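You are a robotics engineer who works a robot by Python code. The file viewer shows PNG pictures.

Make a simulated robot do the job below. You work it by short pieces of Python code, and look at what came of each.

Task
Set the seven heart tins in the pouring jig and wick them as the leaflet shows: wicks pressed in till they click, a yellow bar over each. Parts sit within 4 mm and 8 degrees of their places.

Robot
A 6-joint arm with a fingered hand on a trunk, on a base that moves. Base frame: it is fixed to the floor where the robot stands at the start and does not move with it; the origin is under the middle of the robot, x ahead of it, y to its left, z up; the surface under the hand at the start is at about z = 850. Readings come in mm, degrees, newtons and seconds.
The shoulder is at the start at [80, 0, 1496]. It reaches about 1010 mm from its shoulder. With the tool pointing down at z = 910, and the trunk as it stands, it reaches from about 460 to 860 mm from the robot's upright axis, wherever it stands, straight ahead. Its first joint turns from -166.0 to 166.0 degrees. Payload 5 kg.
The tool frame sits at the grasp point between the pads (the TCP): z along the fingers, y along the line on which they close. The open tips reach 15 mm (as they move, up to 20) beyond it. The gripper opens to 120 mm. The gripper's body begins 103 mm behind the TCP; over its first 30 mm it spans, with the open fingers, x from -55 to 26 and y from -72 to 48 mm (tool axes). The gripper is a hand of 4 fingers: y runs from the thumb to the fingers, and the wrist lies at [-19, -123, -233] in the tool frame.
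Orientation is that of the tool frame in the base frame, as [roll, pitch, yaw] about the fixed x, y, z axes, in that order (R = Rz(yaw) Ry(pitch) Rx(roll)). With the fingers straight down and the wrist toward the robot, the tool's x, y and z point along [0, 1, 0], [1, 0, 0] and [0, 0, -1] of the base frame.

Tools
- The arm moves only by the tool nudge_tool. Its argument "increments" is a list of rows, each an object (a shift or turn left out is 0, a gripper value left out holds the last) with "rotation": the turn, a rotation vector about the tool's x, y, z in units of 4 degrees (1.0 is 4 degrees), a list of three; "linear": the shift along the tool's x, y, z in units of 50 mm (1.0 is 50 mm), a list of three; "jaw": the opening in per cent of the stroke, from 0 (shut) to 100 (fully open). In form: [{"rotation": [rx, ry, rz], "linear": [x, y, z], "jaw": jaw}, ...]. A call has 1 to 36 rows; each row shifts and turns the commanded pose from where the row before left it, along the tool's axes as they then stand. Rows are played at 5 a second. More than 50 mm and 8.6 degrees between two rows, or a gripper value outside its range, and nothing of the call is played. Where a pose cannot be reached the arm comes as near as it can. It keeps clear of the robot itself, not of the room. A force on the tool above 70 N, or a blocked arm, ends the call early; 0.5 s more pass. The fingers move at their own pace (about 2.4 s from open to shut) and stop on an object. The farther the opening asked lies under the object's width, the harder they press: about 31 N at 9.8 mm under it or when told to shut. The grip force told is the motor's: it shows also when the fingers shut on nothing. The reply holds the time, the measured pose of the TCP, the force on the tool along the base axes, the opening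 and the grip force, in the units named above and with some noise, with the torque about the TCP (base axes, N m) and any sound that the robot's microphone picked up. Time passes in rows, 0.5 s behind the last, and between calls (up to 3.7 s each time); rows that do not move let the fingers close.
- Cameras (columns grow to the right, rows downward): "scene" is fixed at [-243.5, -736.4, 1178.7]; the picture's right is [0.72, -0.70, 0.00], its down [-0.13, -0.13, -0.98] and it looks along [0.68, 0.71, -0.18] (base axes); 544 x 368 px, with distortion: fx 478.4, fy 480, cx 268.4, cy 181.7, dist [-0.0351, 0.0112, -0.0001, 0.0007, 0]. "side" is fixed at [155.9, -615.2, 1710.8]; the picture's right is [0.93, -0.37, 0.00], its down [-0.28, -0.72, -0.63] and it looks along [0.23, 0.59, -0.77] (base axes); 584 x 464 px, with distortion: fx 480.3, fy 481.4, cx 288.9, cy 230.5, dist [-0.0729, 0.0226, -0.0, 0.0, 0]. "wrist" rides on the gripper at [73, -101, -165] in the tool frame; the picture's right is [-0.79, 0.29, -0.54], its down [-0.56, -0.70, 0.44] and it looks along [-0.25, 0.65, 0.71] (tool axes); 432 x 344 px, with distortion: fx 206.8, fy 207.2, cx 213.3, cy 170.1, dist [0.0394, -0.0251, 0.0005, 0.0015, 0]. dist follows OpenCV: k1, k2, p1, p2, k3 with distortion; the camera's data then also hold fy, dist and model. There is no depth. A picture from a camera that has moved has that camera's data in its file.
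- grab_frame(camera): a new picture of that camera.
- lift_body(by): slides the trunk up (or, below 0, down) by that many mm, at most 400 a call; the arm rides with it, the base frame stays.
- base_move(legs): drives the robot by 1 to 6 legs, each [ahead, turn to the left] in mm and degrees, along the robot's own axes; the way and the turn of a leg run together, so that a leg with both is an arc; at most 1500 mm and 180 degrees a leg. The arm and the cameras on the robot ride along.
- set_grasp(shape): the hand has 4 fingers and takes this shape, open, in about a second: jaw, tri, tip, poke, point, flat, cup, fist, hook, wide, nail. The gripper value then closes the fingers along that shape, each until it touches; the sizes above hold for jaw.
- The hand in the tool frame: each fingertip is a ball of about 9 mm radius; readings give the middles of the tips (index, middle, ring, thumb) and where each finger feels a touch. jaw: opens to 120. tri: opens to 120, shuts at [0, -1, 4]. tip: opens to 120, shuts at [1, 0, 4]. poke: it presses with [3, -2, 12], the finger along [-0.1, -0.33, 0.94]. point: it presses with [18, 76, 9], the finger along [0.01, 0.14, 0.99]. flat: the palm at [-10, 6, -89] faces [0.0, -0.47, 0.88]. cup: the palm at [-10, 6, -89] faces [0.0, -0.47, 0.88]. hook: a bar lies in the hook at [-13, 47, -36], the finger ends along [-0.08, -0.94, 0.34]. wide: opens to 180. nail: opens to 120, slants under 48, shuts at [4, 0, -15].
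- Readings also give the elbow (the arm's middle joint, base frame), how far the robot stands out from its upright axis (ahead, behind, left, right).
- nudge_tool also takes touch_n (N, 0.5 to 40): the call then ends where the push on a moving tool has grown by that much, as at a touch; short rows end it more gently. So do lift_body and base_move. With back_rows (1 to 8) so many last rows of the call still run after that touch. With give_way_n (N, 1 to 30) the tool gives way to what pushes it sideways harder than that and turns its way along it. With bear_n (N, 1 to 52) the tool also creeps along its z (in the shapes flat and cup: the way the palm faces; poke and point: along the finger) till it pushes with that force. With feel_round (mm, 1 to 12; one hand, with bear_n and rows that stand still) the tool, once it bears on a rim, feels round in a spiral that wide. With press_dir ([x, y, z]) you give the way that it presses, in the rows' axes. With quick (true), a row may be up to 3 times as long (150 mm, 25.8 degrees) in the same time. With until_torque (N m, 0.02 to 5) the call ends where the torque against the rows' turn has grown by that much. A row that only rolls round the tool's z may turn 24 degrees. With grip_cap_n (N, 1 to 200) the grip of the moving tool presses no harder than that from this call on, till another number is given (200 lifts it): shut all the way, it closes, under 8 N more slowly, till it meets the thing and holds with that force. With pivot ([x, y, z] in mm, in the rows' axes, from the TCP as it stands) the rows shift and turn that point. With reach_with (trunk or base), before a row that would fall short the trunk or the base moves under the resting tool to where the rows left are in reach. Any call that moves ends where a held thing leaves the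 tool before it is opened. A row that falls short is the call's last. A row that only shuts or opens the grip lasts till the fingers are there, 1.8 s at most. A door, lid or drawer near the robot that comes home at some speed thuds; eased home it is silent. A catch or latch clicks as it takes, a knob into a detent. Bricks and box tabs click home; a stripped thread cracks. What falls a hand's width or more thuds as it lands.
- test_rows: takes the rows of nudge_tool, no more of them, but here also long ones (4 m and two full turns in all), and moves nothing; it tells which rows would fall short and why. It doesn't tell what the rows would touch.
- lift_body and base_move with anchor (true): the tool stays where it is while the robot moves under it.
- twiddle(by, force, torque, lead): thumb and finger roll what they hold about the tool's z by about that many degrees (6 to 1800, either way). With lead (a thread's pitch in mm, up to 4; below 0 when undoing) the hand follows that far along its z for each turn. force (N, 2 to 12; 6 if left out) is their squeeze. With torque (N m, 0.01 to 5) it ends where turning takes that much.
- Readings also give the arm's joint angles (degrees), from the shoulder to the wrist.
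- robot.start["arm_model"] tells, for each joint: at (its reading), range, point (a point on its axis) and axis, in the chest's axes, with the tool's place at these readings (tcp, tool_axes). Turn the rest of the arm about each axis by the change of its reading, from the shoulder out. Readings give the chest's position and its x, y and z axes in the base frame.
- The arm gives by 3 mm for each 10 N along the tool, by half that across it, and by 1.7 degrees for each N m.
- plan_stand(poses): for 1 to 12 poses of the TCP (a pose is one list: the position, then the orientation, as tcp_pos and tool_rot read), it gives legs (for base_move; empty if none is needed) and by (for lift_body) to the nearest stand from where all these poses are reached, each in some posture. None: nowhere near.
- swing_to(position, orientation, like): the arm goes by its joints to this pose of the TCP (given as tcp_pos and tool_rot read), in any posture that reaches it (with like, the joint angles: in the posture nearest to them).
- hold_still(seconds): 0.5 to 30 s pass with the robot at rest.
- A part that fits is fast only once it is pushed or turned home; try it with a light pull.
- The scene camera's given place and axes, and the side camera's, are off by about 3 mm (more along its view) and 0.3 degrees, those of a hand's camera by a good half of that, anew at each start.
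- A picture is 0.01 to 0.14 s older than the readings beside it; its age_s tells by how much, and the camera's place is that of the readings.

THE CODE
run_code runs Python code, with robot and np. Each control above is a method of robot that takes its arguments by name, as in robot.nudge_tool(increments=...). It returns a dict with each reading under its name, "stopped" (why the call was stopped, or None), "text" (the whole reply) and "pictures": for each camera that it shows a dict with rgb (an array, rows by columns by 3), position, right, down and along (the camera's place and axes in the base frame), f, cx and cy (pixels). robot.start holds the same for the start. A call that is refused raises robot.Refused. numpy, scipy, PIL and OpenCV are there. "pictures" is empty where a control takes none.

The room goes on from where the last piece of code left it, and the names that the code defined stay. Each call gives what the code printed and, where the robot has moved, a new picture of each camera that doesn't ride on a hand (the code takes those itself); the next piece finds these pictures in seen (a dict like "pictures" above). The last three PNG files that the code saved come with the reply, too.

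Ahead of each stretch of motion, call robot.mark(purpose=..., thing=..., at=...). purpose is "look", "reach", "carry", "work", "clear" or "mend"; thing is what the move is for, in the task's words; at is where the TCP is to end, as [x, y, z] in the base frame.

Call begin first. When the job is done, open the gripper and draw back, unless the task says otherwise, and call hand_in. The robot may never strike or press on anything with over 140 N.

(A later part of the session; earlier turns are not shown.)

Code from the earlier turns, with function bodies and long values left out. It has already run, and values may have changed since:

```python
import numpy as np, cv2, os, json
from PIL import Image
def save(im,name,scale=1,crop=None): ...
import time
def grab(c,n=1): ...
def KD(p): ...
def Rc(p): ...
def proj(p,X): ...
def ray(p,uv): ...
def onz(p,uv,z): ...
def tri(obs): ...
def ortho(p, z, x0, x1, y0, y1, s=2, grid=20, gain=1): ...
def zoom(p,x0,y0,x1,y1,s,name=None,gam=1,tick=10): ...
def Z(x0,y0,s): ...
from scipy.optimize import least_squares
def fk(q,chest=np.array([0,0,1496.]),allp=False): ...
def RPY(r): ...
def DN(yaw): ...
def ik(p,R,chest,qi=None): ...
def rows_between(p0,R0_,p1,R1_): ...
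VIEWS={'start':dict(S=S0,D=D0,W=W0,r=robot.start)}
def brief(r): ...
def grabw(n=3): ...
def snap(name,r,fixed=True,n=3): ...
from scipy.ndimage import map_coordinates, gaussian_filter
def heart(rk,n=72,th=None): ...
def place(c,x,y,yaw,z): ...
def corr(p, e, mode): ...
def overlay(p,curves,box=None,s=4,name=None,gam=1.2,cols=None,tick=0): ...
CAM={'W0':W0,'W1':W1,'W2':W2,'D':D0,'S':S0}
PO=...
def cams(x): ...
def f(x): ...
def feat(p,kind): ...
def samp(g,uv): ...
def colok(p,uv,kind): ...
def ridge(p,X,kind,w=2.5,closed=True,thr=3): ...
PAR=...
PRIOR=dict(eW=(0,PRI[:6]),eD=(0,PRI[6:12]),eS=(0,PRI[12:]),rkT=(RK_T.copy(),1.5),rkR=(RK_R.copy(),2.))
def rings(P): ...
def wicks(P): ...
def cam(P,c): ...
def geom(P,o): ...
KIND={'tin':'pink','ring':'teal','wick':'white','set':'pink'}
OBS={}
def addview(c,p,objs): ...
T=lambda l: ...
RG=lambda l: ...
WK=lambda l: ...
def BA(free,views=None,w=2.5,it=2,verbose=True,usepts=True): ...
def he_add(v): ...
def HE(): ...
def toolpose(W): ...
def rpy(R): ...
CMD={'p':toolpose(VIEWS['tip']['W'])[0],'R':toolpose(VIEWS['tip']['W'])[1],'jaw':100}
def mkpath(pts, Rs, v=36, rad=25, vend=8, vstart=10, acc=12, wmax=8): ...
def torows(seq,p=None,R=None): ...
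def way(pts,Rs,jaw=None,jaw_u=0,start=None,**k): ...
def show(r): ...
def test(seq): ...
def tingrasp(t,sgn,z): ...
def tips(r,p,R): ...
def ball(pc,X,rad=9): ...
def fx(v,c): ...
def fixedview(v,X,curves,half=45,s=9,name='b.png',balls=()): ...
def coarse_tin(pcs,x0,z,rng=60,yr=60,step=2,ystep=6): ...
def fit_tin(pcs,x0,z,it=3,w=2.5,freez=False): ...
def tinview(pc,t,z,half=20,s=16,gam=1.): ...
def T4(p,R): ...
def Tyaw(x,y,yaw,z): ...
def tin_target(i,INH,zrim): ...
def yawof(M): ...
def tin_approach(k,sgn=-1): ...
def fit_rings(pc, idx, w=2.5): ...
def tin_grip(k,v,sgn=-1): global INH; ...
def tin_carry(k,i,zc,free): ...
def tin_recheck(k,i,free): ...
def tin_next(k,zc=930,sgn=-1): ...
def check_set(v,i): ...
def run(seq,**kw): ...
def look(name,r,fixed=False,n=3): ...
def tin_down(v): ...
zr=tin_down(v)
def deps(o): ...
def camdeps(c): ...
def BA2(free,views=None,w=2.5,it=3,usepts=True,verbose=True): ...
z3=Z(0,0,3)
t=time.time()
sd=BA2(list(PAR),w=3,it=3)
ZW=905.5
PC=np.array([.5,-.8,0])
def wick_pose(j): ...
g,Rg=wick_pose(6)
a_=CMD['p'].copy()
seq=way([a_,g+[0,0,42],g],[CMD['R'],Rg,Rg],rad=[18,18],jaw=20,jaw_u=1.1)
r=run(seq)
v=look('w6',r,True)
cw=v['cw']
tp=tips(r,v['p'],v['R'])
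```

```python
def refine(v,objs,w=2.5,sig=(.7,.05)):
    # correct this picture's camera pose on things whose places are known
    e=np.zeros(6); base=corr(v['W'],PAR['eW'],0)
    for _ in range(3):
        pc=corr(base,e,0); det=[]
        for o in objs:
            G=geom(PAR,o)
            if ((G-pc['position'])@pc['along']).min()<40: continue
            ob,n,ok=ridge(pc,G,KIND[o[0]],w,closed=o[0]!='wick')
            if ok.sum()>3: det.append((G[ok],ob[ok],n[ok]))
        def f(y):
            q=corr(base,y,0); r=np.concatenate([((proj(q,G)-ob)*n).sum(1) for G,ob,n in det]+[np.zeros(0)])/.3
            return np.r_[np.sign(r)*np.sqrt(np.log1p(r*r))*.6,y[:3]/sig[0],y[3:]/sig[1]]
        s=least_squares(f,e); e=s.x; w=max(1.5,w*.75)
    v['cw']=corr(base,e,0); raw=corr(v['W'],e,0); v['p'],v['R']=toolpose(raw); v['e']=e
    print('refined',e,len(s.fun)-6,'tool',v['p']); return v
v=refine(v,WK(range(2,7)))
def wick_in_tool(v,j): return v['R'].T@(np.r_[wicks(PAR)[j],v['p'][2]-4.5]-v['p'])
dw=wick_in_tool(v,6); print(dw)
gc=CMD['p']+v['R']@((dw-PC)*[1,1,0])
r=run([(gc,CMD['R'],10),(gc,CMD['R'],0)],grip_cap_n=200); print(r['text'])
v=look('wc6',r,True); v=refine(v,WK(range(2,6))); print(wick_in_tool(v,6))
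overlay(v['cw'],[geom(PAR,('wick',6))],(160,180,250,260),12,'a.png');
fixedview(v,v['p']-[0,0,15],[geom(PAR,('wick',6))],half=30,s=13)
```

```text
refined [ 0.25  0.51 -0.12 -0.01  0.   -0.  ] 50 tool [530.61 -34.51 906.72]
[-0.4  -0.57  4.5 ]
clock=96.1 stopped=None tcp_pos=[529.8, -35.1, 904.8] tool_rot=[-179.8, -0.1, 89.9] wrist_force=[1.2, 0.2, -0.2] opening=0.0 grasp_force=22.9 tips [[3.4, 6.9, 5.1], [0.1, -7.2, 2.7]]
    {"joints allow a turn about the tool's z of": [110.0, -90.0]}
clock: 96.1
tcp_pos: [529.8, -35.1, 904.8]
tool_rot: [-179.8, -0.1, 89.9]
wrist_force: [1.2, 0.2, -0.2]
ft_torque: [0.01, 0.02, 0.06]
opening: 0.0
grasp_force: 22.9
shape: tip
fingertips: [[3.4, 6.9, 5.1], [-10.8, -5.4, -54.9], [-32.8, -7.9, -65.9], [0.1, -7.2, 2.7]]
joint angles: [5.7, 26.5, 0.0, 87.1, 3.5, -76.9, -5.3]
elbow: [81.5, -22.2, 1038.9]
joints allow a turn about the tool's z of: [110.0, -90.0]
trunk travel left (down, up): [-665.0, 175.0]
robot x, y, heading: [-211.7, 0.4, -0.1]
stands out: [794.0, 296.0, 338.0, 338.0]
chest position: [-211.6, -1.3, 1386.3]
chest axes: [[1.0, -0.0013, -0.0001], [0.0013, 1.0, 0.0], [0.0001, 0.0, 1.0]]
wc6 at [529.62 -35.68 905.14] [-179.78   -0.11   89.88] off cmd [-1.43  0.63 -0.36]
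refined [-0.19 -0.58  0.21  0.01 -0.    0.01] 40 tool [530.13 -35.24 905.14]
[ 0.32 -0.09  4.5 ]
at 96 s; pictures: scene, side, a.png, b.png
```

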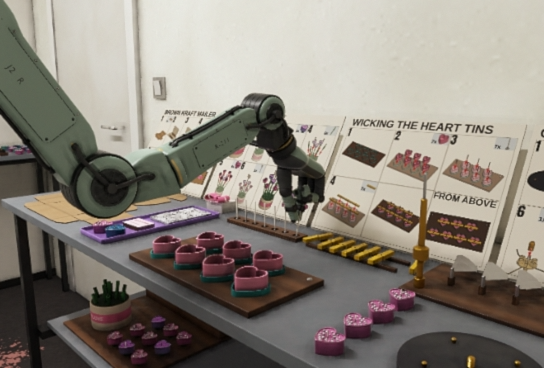

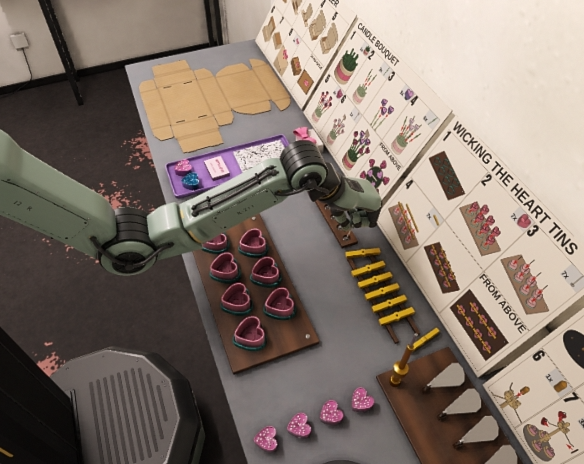

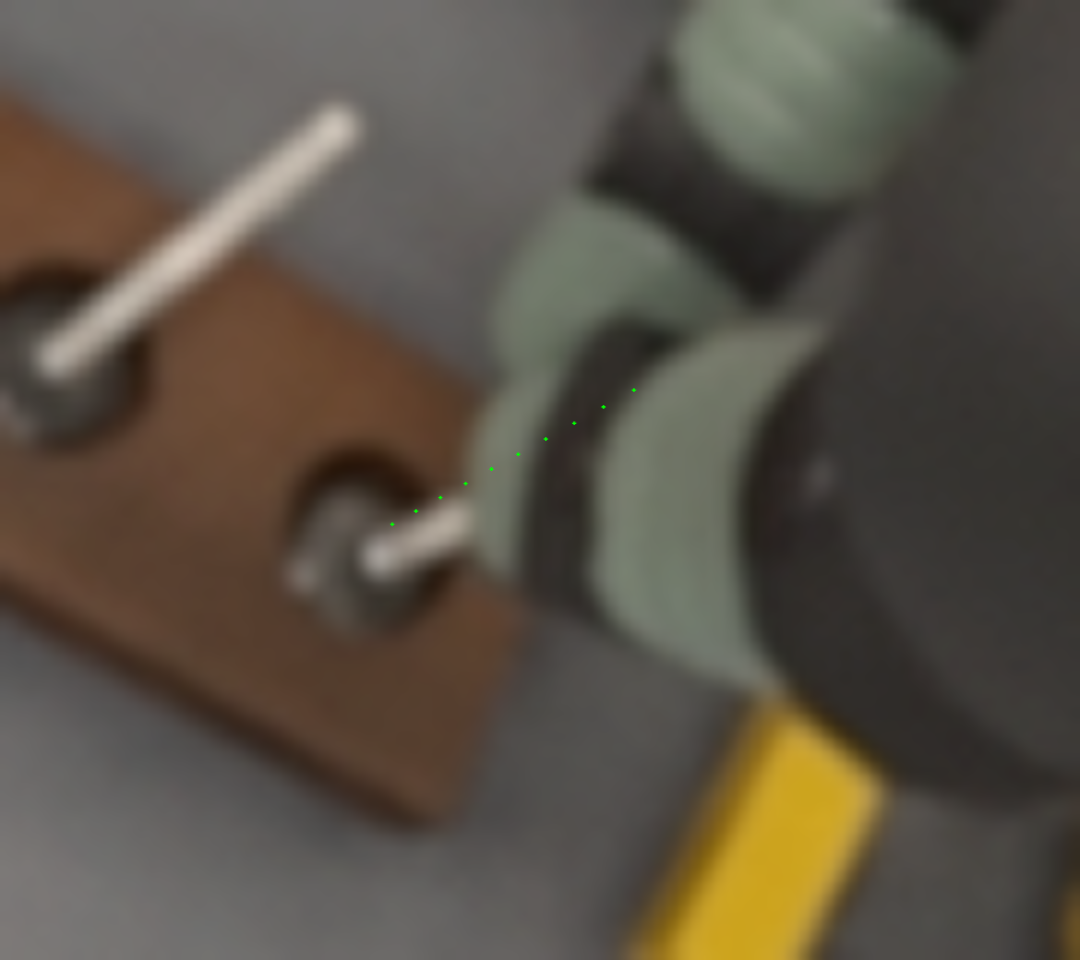

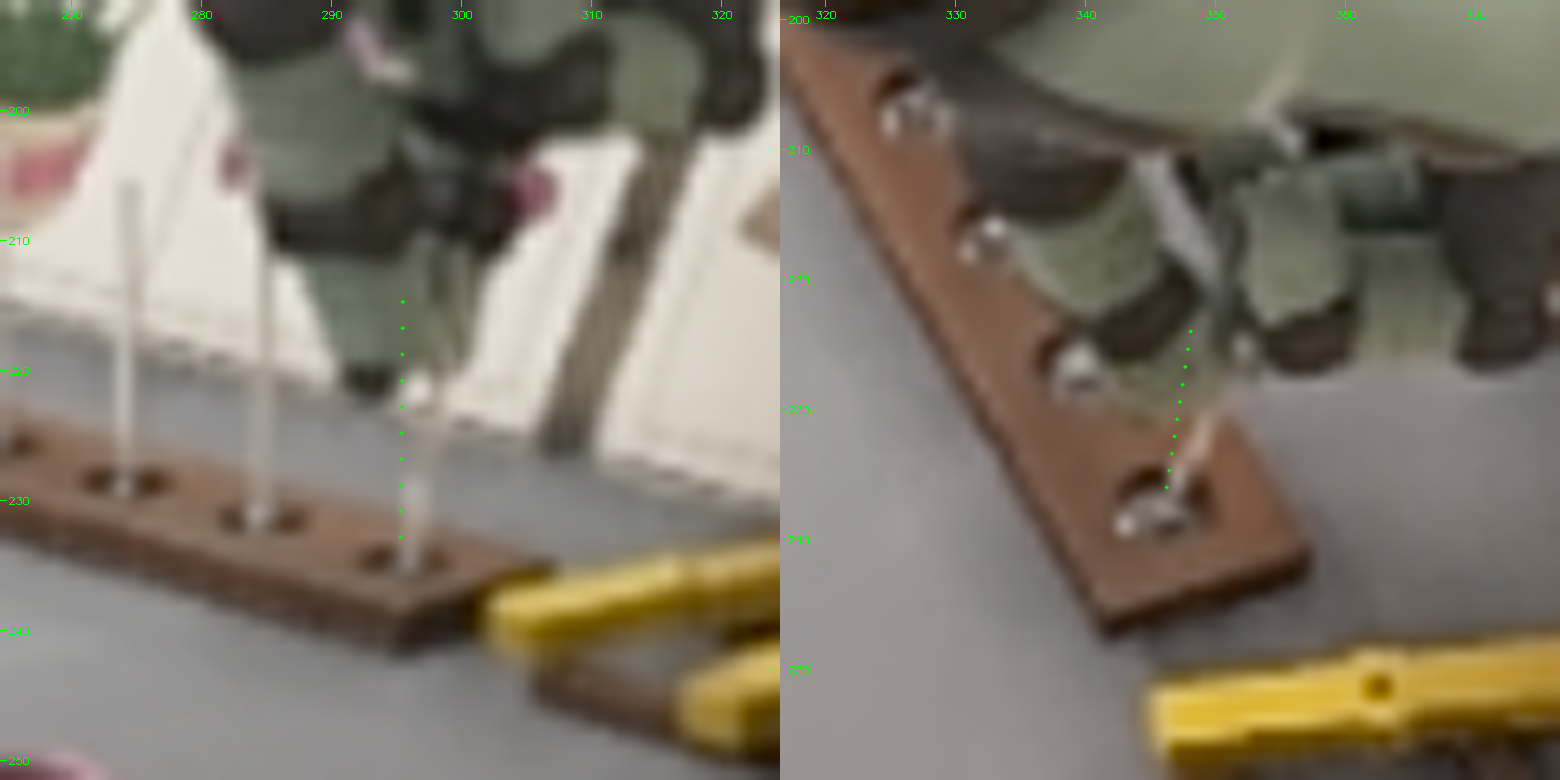

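```python
robot.mark(purpose='mend',thing='wick',at=[float(x) for x in CMD['p']])
r=run([(CMD['p'],CMD['R'],3),(CMD['p'],CMD['R'],7),(CMD['p'],CMD['R'],12)],grip_cap_n=5)
v=look('wo6',r,True); v=refine(v,WK(range(2,6))); print(wick_in_tool(v,6)); tp=tips(r,v['p'],v['R'])
overlay(v['cw'],[geom(PAR,('wick',6))]+[ball(v['cw'],t) for t in tp],(160,170,250,260),12,'a.png');
fixedview(v,v['p']-[0,0,15],[geom(PAR,('wick',6))],half=30,s=13,balls=tp)
```

```text
clock=97.7 stopped=None tcp_pos=[529.8, -35.1, 904.8] tool_rot=[-179.8, -0.1, 89.9] wrist_force=[0.4, 0.5, 0.3] opening=15.3 grasp_force=0.1 tips [[1.9, 16.4, 5.5], [-0.2, -16.6, 2.9]]
    {'mean force': [-0.02, 0.08, 0.05], "joints allow a turn about the tool's z of": [110.0, -90.0]}
wo6 at [529.62 -35.67 905.13] [-179.78   -0.11   89.88] off cmd [-1.43  0.64 -0.37]
refined [-0.21 -0.56  0.19  0.01 -0.    0.01] 40 tool [530.09 -35.21 905.13]
[ 0.3  -0.05  4.5 ]
at 98 s; pictures: scene, side, a.png, b.png
```

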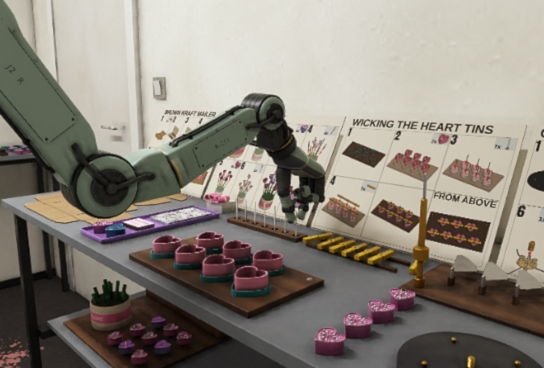

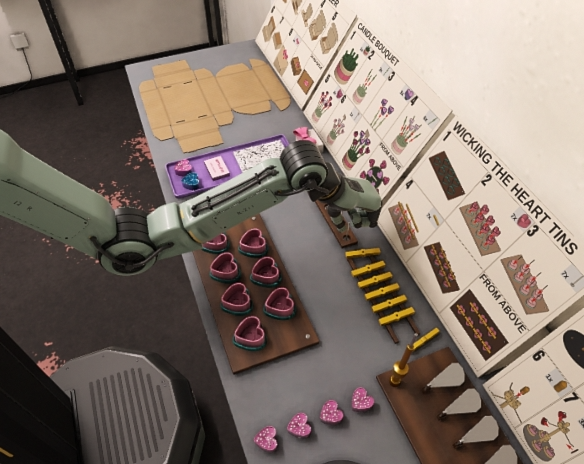

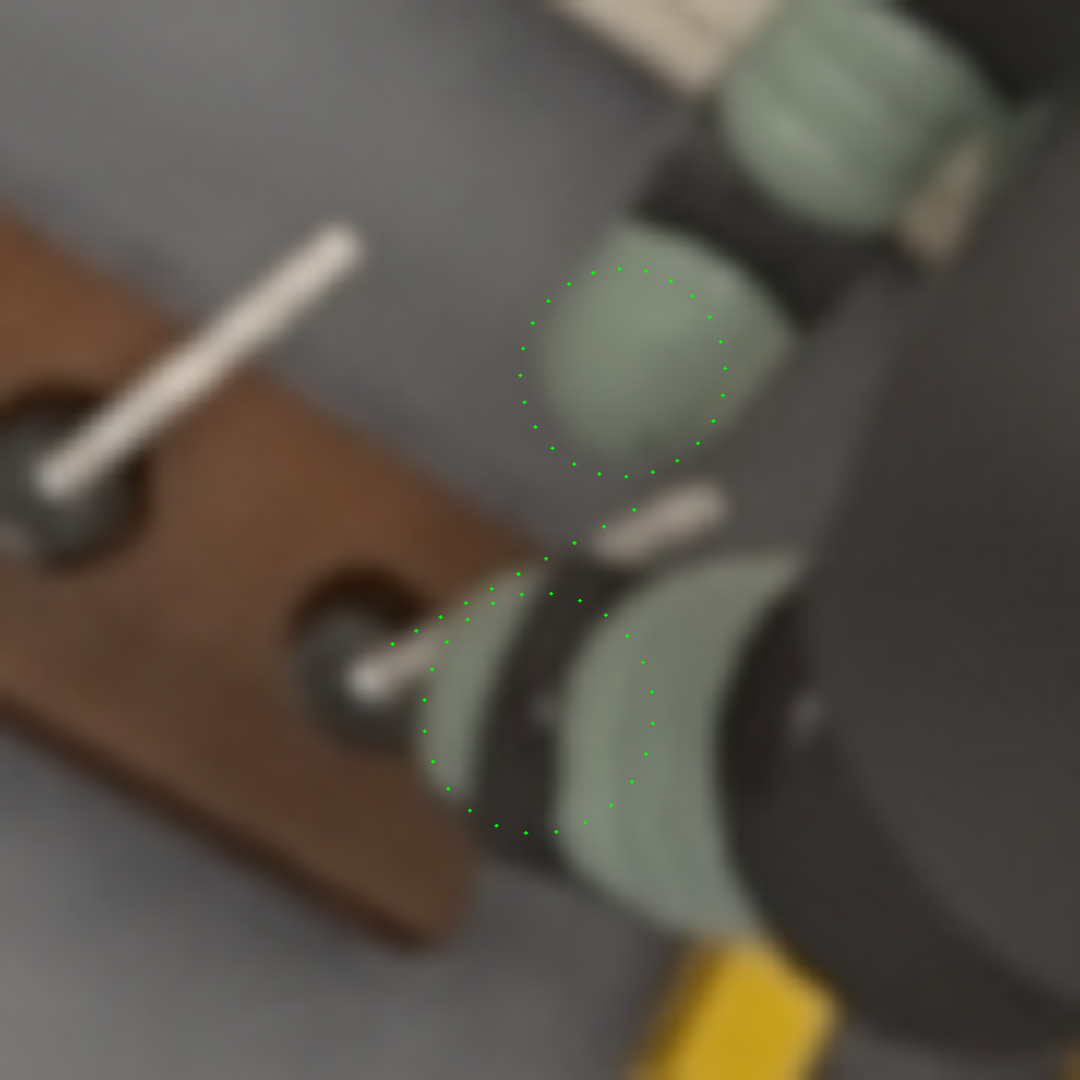

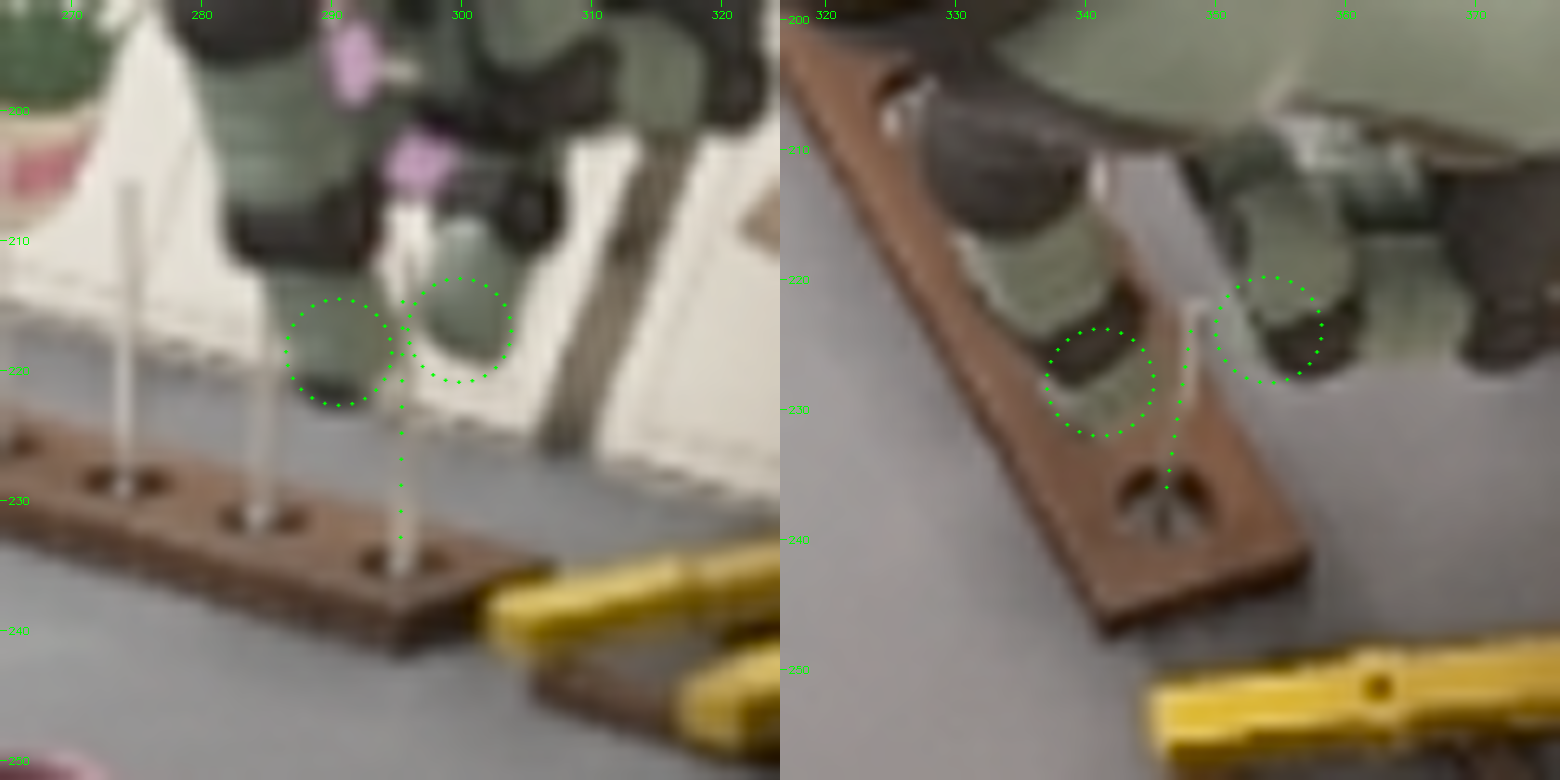

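```python
zz=Z(160,170,12)
pb=onz(v['cw'],zz(368,680),861.3); pt_=onz(v['cw'],zz(708,503),915.7); print(pb,pt_)
print('nbr',onz(v['cw'],zz(55,480),861.3),onz(v['cw'],zz(340,245),915.7),wicks(PAR)[5])
xy=(pb[:2]+pt_[:2])/2
dw=v['R'].T@(np.r_[xy,v['p'][2]-4.5]-v['p']); print(dw)
PC=np.array([1.2,-.3,0])
gc=CMD['p']+v['R']@((dw-PC)*[1,1,0]); print(gc-CMD['p'])
robot.mark(purpose='reach',thing='wick',at=[float(x) for x in gc])
r=run([(gc,CMD['R'],12),(gc,CMD['R'],0)],grip_cap_n=5); print(r['text'])
v=look('wc6',r,True); v=refine(v,WK(range(2,6)))
line=np.c_[np.tile(xy,(10,1)),np.linspace(861.3,916,10)]
overlay(v['cw'],[line],(160,180,250,260),12,'a.png');
fixedview(v,v['p']-[0,0,15],[line],half=30,s=13)
```

```text
[527.95 -35.72 861.3 ] [529.37 -37.34 915.7 ]
nbr [529.04  -0.56 861.3 ] [530.85  -1.29 915.7 ] [529.95  -0.94]
[-1.33 -1.41  4.5 ]
[-1.12 -2.53 -0.  ]
clock=99.2 stopped=None tcp_pos=[529.1, -37.9, 905.3] tool_rot=[-179.8, -0.1, 89.9] wrist_force=[-0.2, -0.3, -0.1] opening=1.5 grasp_force=5.0 tips [[2.2, 8.2, 4.9], [-0.6, -10.1, 3.1]]
    {'touch': [[1.5, 0.7, 5.0], None, None, [2.0, -1.9, 3.1]], "joints allow a turn about the tool's z of": [110.0, -90.0]}
clock: 99.2
tcp_pos: [529.1, -37.9, 905.3]
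tool_rot: [-179.8, -0.1, 89.9]
wrist_force: [-0.2, -0.3, -0.1]
ft_torque: [0.03, -0.04, -0.02]
opening: 1.5
grasp_force: 5.0
shape: tip
fingertips: [[2.2, 8.2, 4.9], [-10.8, -4.4, -58.0], [-32.6, -7.6, -69.0], [-0.6, -10.1, 3.1]]
touch: [[1.5, 0.7, 5.0], -, -, [2.0, -1.9, 3.1]]
joint angles: [6.0, 26.3, 0.0, 87.3, 3.7, -77.0, -5.6]
elbow: [79.6, -22.0, 1036.0]
joints allow a turn about the tool's z of: [110.0, -90.0]
trunk travel left (down, up): [-665.0, 175.0]
robot x, y, heading: [-211.7, 0.4, -0.1]
stands out: [793.0, 296.0, 338.0, 338.0]
chest position: [-211.5, -1.3, 1386.3]
chest axes: [[1.0, -0.0013, -0.0002], [0.0013, 1.0, 0.0], [0.0002, 0.0, 1.0]]
wc6 at [528.09 -37.53 905.96] [-179.83   -0.07   89.87] off cmd [-1.84  1.31  0.47]
refined [ 0.6  -0.21  0.58  0.    0.02  0.  ] 40 tool [528.81 -38.06 905.99]
at 99 s; pictures: scene, side, a.png, b.png
```

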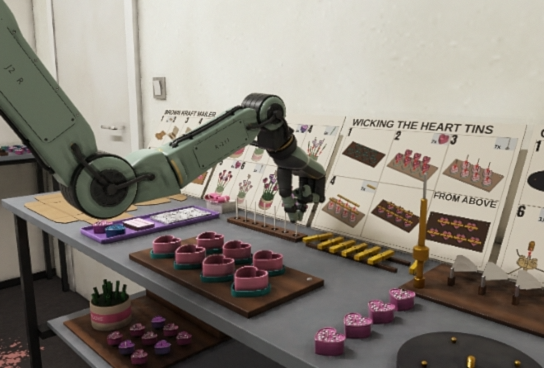

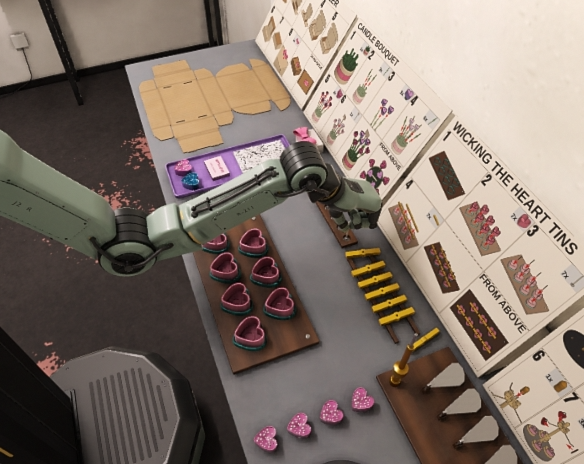

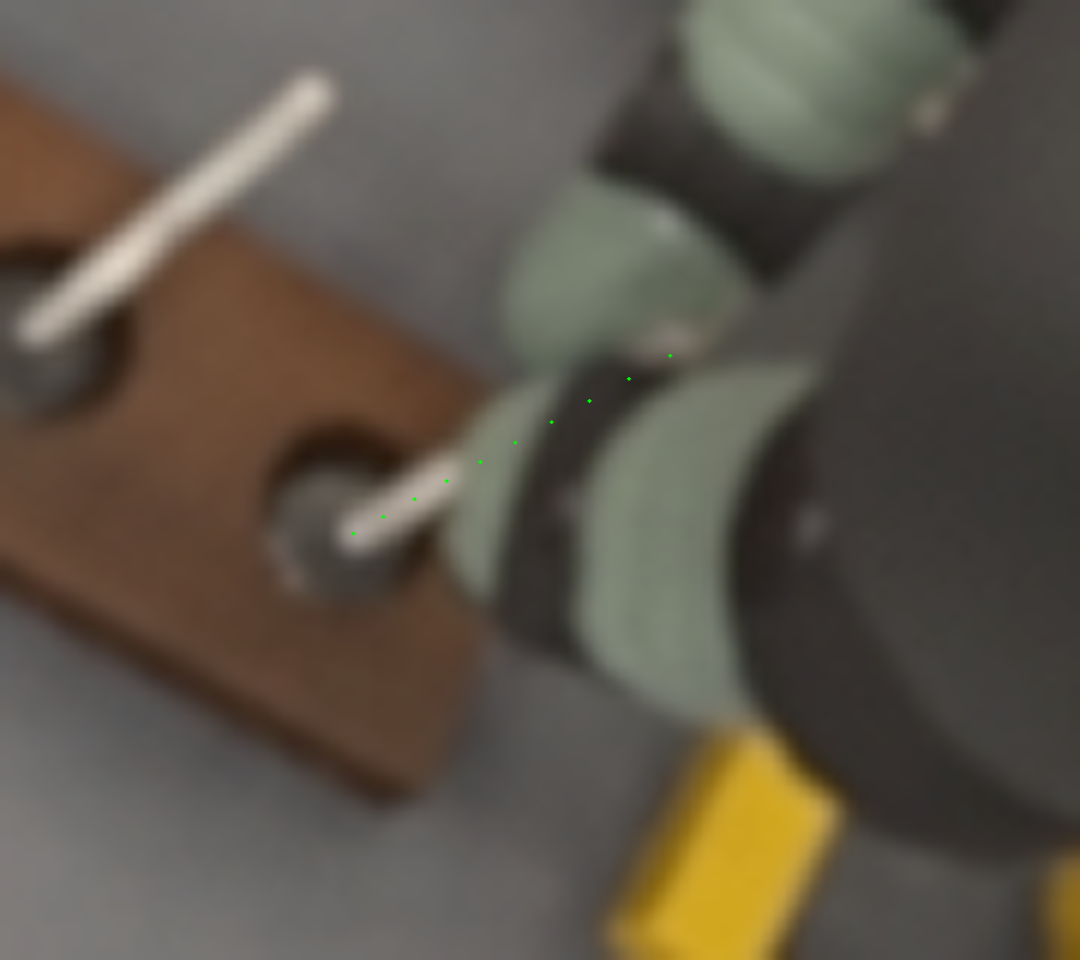

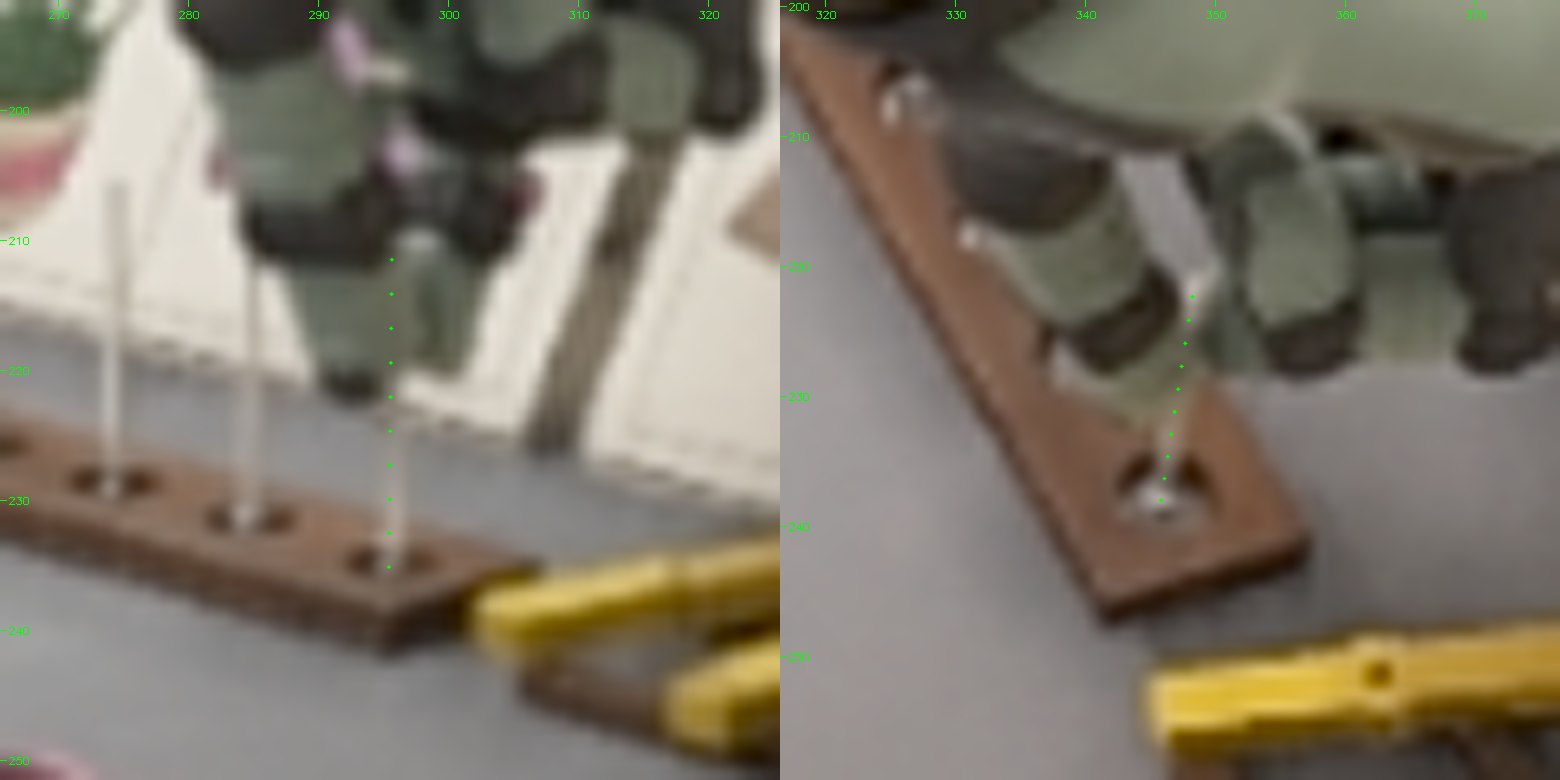

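```python
SEAT=np.array([1.5,0.])
def seat(i): return place(SEAT[None],*PAR['set%d'%i],0)[0,:2]
for nm,i in (('w6',0),): addview('S'+nm,VIEWS[nm]['S'],[('set',k) for k in range(7)]); addview('D'+nm,VIEWS[nm]['D'],[('set',k) for k in range(7)])
BA2(['set%d'%i for i in range(7)],views=['Sw6','Dw6'],usepts=False,it=2)
for i in range(7): print(i,PAR['set%d'%i],seat(i))
WIN=v['R'].T@(np.r_[xy,861.3]-v['p']); print('crimp in tool',WIN)
i=6; Rt=DN(90); pt=np.r_[seat(i),0]-Rt@(WIN*[1,1,0]); pt[2]=914
robot.mark(purpose='carry',thing='wick',at=[float(x) for x in pt])
a_=CMD['p'].copy();a_[2]=958; b_=pt.copy();b_[2]=958; c_=pt.copy(); c_[2]=943
seq=way([a_,b_,c_],[CMD['R'],Rt,Rt],rad=[22,10],vstart=6,acc=9); test(seq)
r=run(seq); v=look('wp6',r,True); v=refine(v,[('set',k) for k in range(7)])
X=v['p']+v['R']@WIN; line=X+np.linspace(0,54,10)[:,None]*[0,0,1]; print(X)
overlay(v['cw'],[line,geom(PAR,('set',6))],(120,170,260,300),9,'a.png');
fixedview(v,v['p']-[0,0,30],[line],half=30,s=13)
```

```text
{'Sw6': (455, 0.14), 'Dw6': (461, 0.07)}
0 [321.52  13.94   0.88] [323.02  13.97]
1 [321.07 -68.65   0.7 ] [322.57 -68.63]
2 [ 321.86 -151.22   -0.06] [ 323.36 -151.22]
3 [245.17  53.41   0.73] [246.67  53.43]
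4 [244.27 -27.3    0.5 ] [245.77 -27.29]
5 [ 244.56 -109.24   -0.89] [ 246.06 -109.26]
6 [ 245.9  -191.42   -0.43] [ 247.4  -191.43]
crimp in tool [ 1.48 -0.03 44.7 ]
15 every row is in reach
fingertips at the last pose, as now bent (base frame): [[254.0, -189.0, 938.0], [242.0, -203.0, 1001.0], [238.0, -225.0, 1011.0], [236.0, -192.0, 940.0]]
clock=102.6 stopped=None tcp_pos=[246.3, -193.2, 943.5] tool_rot=[-179.8, -0.1, 89.9] wrist_force=[-0.1, -0.1, 0.0] opening=2.6 grasp_force=5.1 tips [[2.2, 8.2, 4.9], [-0.6, -10.1, 3.1]]
    {'touch': [[1.6, 0.1, 3.9], None, None, [2.1, -2.3, 2.8]], "joints allow a turn about the tool's z of": [90.0, -30.0]}
wp6 at [ 244.85 -194.05  943.33] [-179.72   -0.1    89.91] off cmd [-2.59 -1.13  0.33]
refined [ 0.05 -1.12 -0.01  0.07 -0.01  0.02] 421 tool [ 245.84 -193.31  943.9 ]
[ 245.63 -191.72  899.21]
at 103 s; pictures: scene, side, a.png, b.png
```

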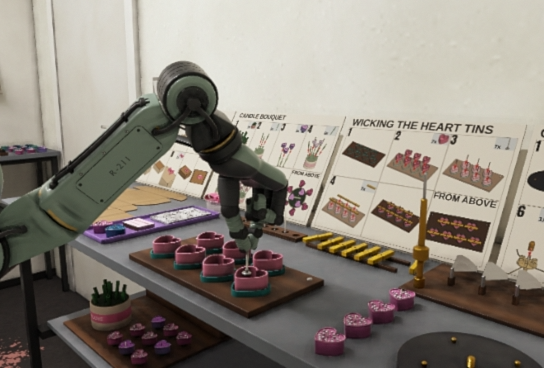

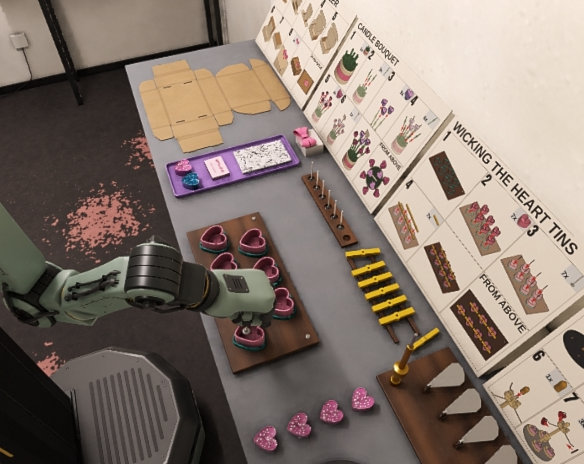

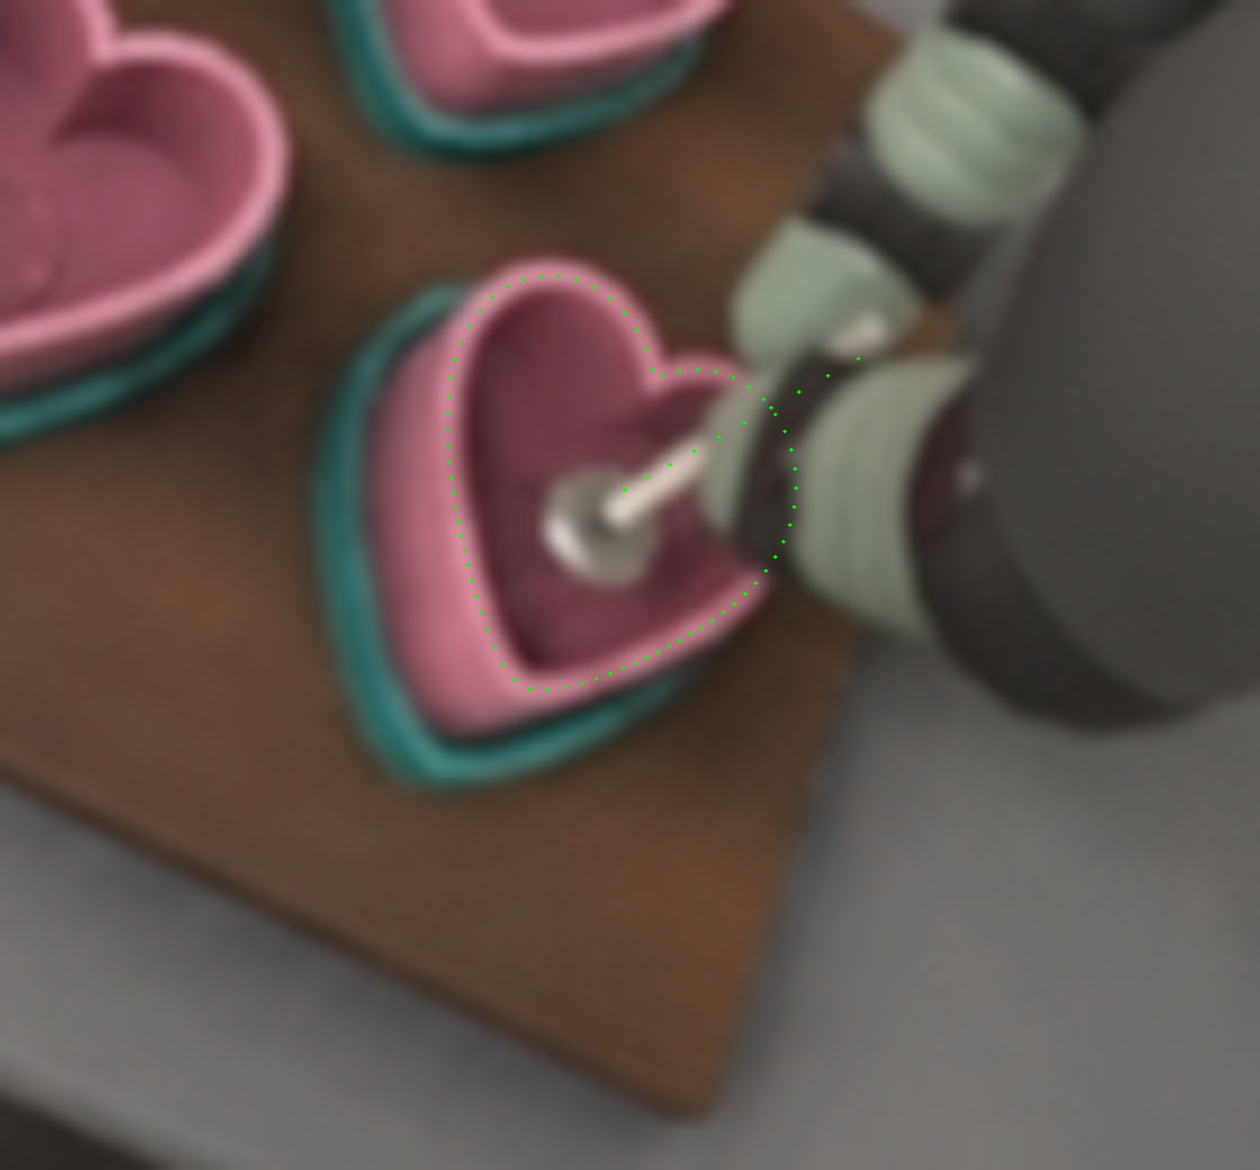

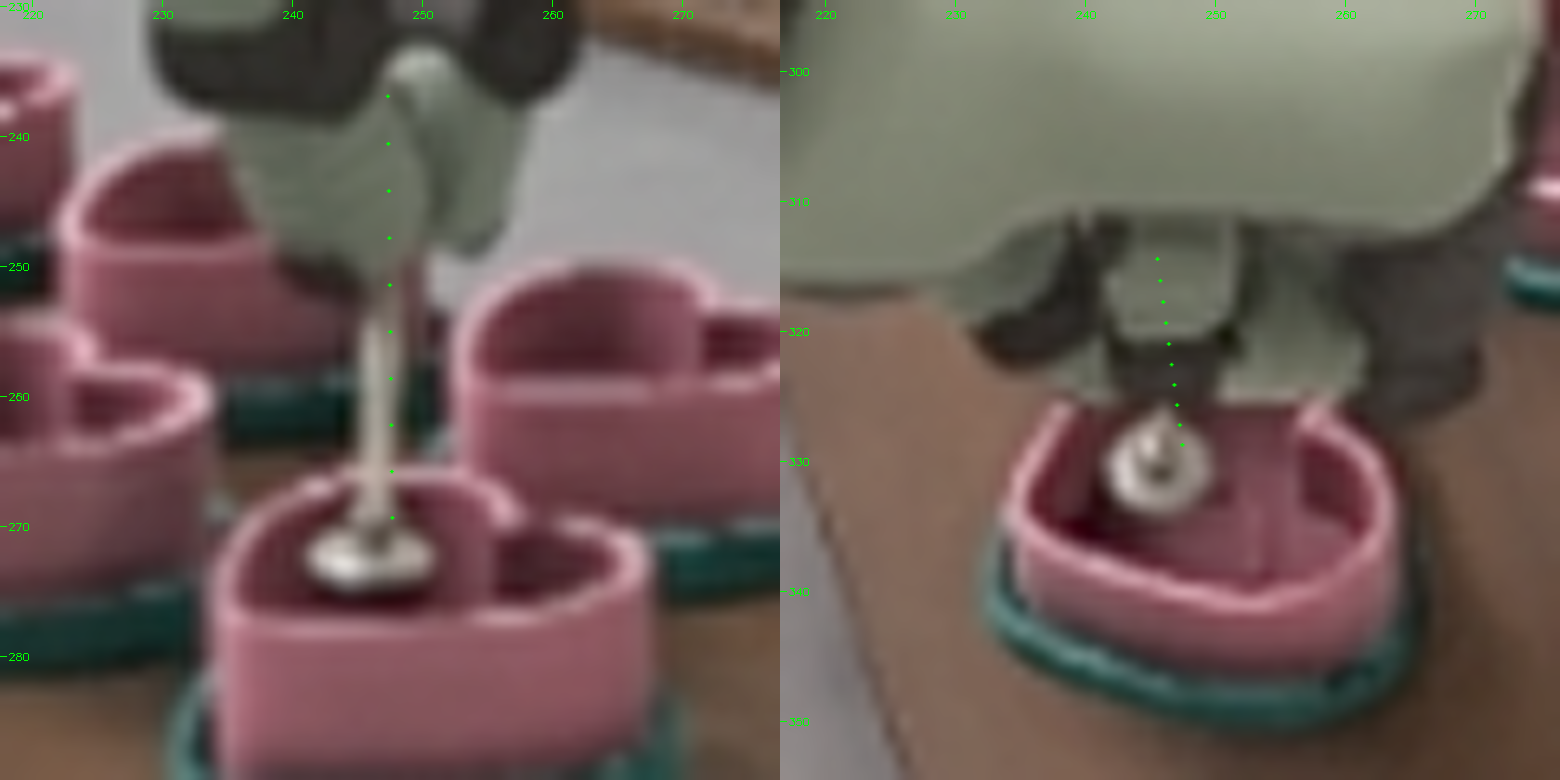

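```python
RTAB=7.0
def edge_pts(pc,G,cen,feat_,w=2.5,thr=6):
    uv=proj(pc,G); c=proj(pc,cen); t=np.roll(uv,-1,0)-np.roll(uv,1,0); n=np.c_[t[:,1],-t[:,0]];n/=np.linalg.norm(n,axis=1,keepdims=True)+1e-9
    n*=np.sign(((uv-c)*n).sum(1).mean()); ds=np.arange(-w-.75,w+.76,.25); pr=samp(feat_,uv[:,None]+n[:,None]*ds[None,:,None])
    L=pr[:,:-6]-pr[:,6:]; dd=ds[3:-3]; k=L.argmax(1); ok=(k>0)&(k<len(dd)-1); k=np.clip(k,1,len(dd)-2); i=np.arange(len(k))
    a_,b_,c_=L[i,k-1],L[i,k],L[i,k+1]; off=dd[k]+.125*(a_-c_)/(a_-2*b_+c_-1e-9); return uv+n*off[:,None],n,ok&(b_>thr)
def tabcurve(pc,X,rad=None,n=32):
    t=np.arange(n)/n*2*np.pi; u=np.c_[np.cos(t),np.sin(t),np.zeros(n)]; d_=X-pc['position']; d_[2]=0; d_/=np.linalg.norm(d_); s_=u@d_
    return X+(rad or RTAB)*u+np.outer(np.tanh(4*s_),[0,0,.8]),s_
def greyness(pc):
    f=gaussian_filter(pc['f32'],(.4,.4,0)); return f[...,1]-.5*f[...,0]
def fit_tab(pcs,X0,zsig=1.5,w=3,freer=False):
    x=np.r_[X0,RTAB].astype(float)
    for _ in range(4):
        det=[]
        for pc in pcs:
            G,s_=tabcurve(pc,x[:3].copy(),x[3]); o,n,ok=edge_pts(pc,G,x[:3],greyness(pc),w); det.append((o,n,ok&(s_<.8)))
        def f(y): return np.concatenate([((proj(pc,tabcurve(pc,y[:3].copy(),y[3])[0])-o)*n).sum(1)[ok] for pc,(o,n,ok) in zip(pcs,det)]+[[(y[2]-X0[2])/zsig*.6,(y[3]-RTAB)*(.1 if freer else 3)]])
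        s=least_squares(f,x,loss='soft_l1',f_scale=.3); x=s.x; w=max(1.5,w*.7)
    return x,[int(d_[2].sum()) for d_ in det],round(float(np.median(np.abs(s.fun))),2)
X,e=tri([(v['cw'],np.array([186.2,228.1])),(fx(v,'S'),np.array([246,272.3])),(fx(v,'D'),np.array([245.7,330.7]))]); print(X,e)
pcs=[v['cw'],fx(v,'S'),fx(v,'D')]
ft=fit_tab(pcs,X,freer=True); print(ft); print(fit_tab(pcs[:1],ft[0][:3],zsig=.1,freer=True),fit_tab(pcs[1:],X,freer=True))
print('in tool',v['R'].T@(ft[0][:3]-v['p']))
ims=[]
for pc in pcs:
    u=proj(pc,X).astype(int); ims.append(overlay(pc,[tabcurve(pc,ft[0][:3].copy(),ft[0][3])[0]],(u[0]-15,u[1]-15,u[0]+15,u[1]+15),16))
Image.fromarray(np.hstack(ims)).save('a.png')
Image.fromarray(np.hstack([tinview(v['cw'],PAR['set5'],868),tinview(v['cw'],PAR['set4'],868)])).save('b.png')
Image.fromarray(np.hstack([tinview(cam(PAR,'W7'),PAR['tin3'],856),tinview(cam(PAR,'W8'),PAR['tin2'],856),tinview(cam(PAR,'W8'),PAR['tin1'],856)])).save('c.png')
```

```text
[ 241.66 -192.17  895.13] [array([ 0.2, -0. ]), array([0. , 0.1]), array([-0.1, -0.1])]
(array([ 241.83, -192.06,  895.49,    7.09]), [25, 26, 25], 0.1)
(array([ 241.89, -192.21,  895.49,    7.26]), [25], 0.28) (array([ 241.9 , -191.9 ,  895.35,    6.97]), [26, 25], 0.06)
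in tool [ 1.13 -3.82 48.43]
at 103 s; pictures: a.png, b.png, c.png
```

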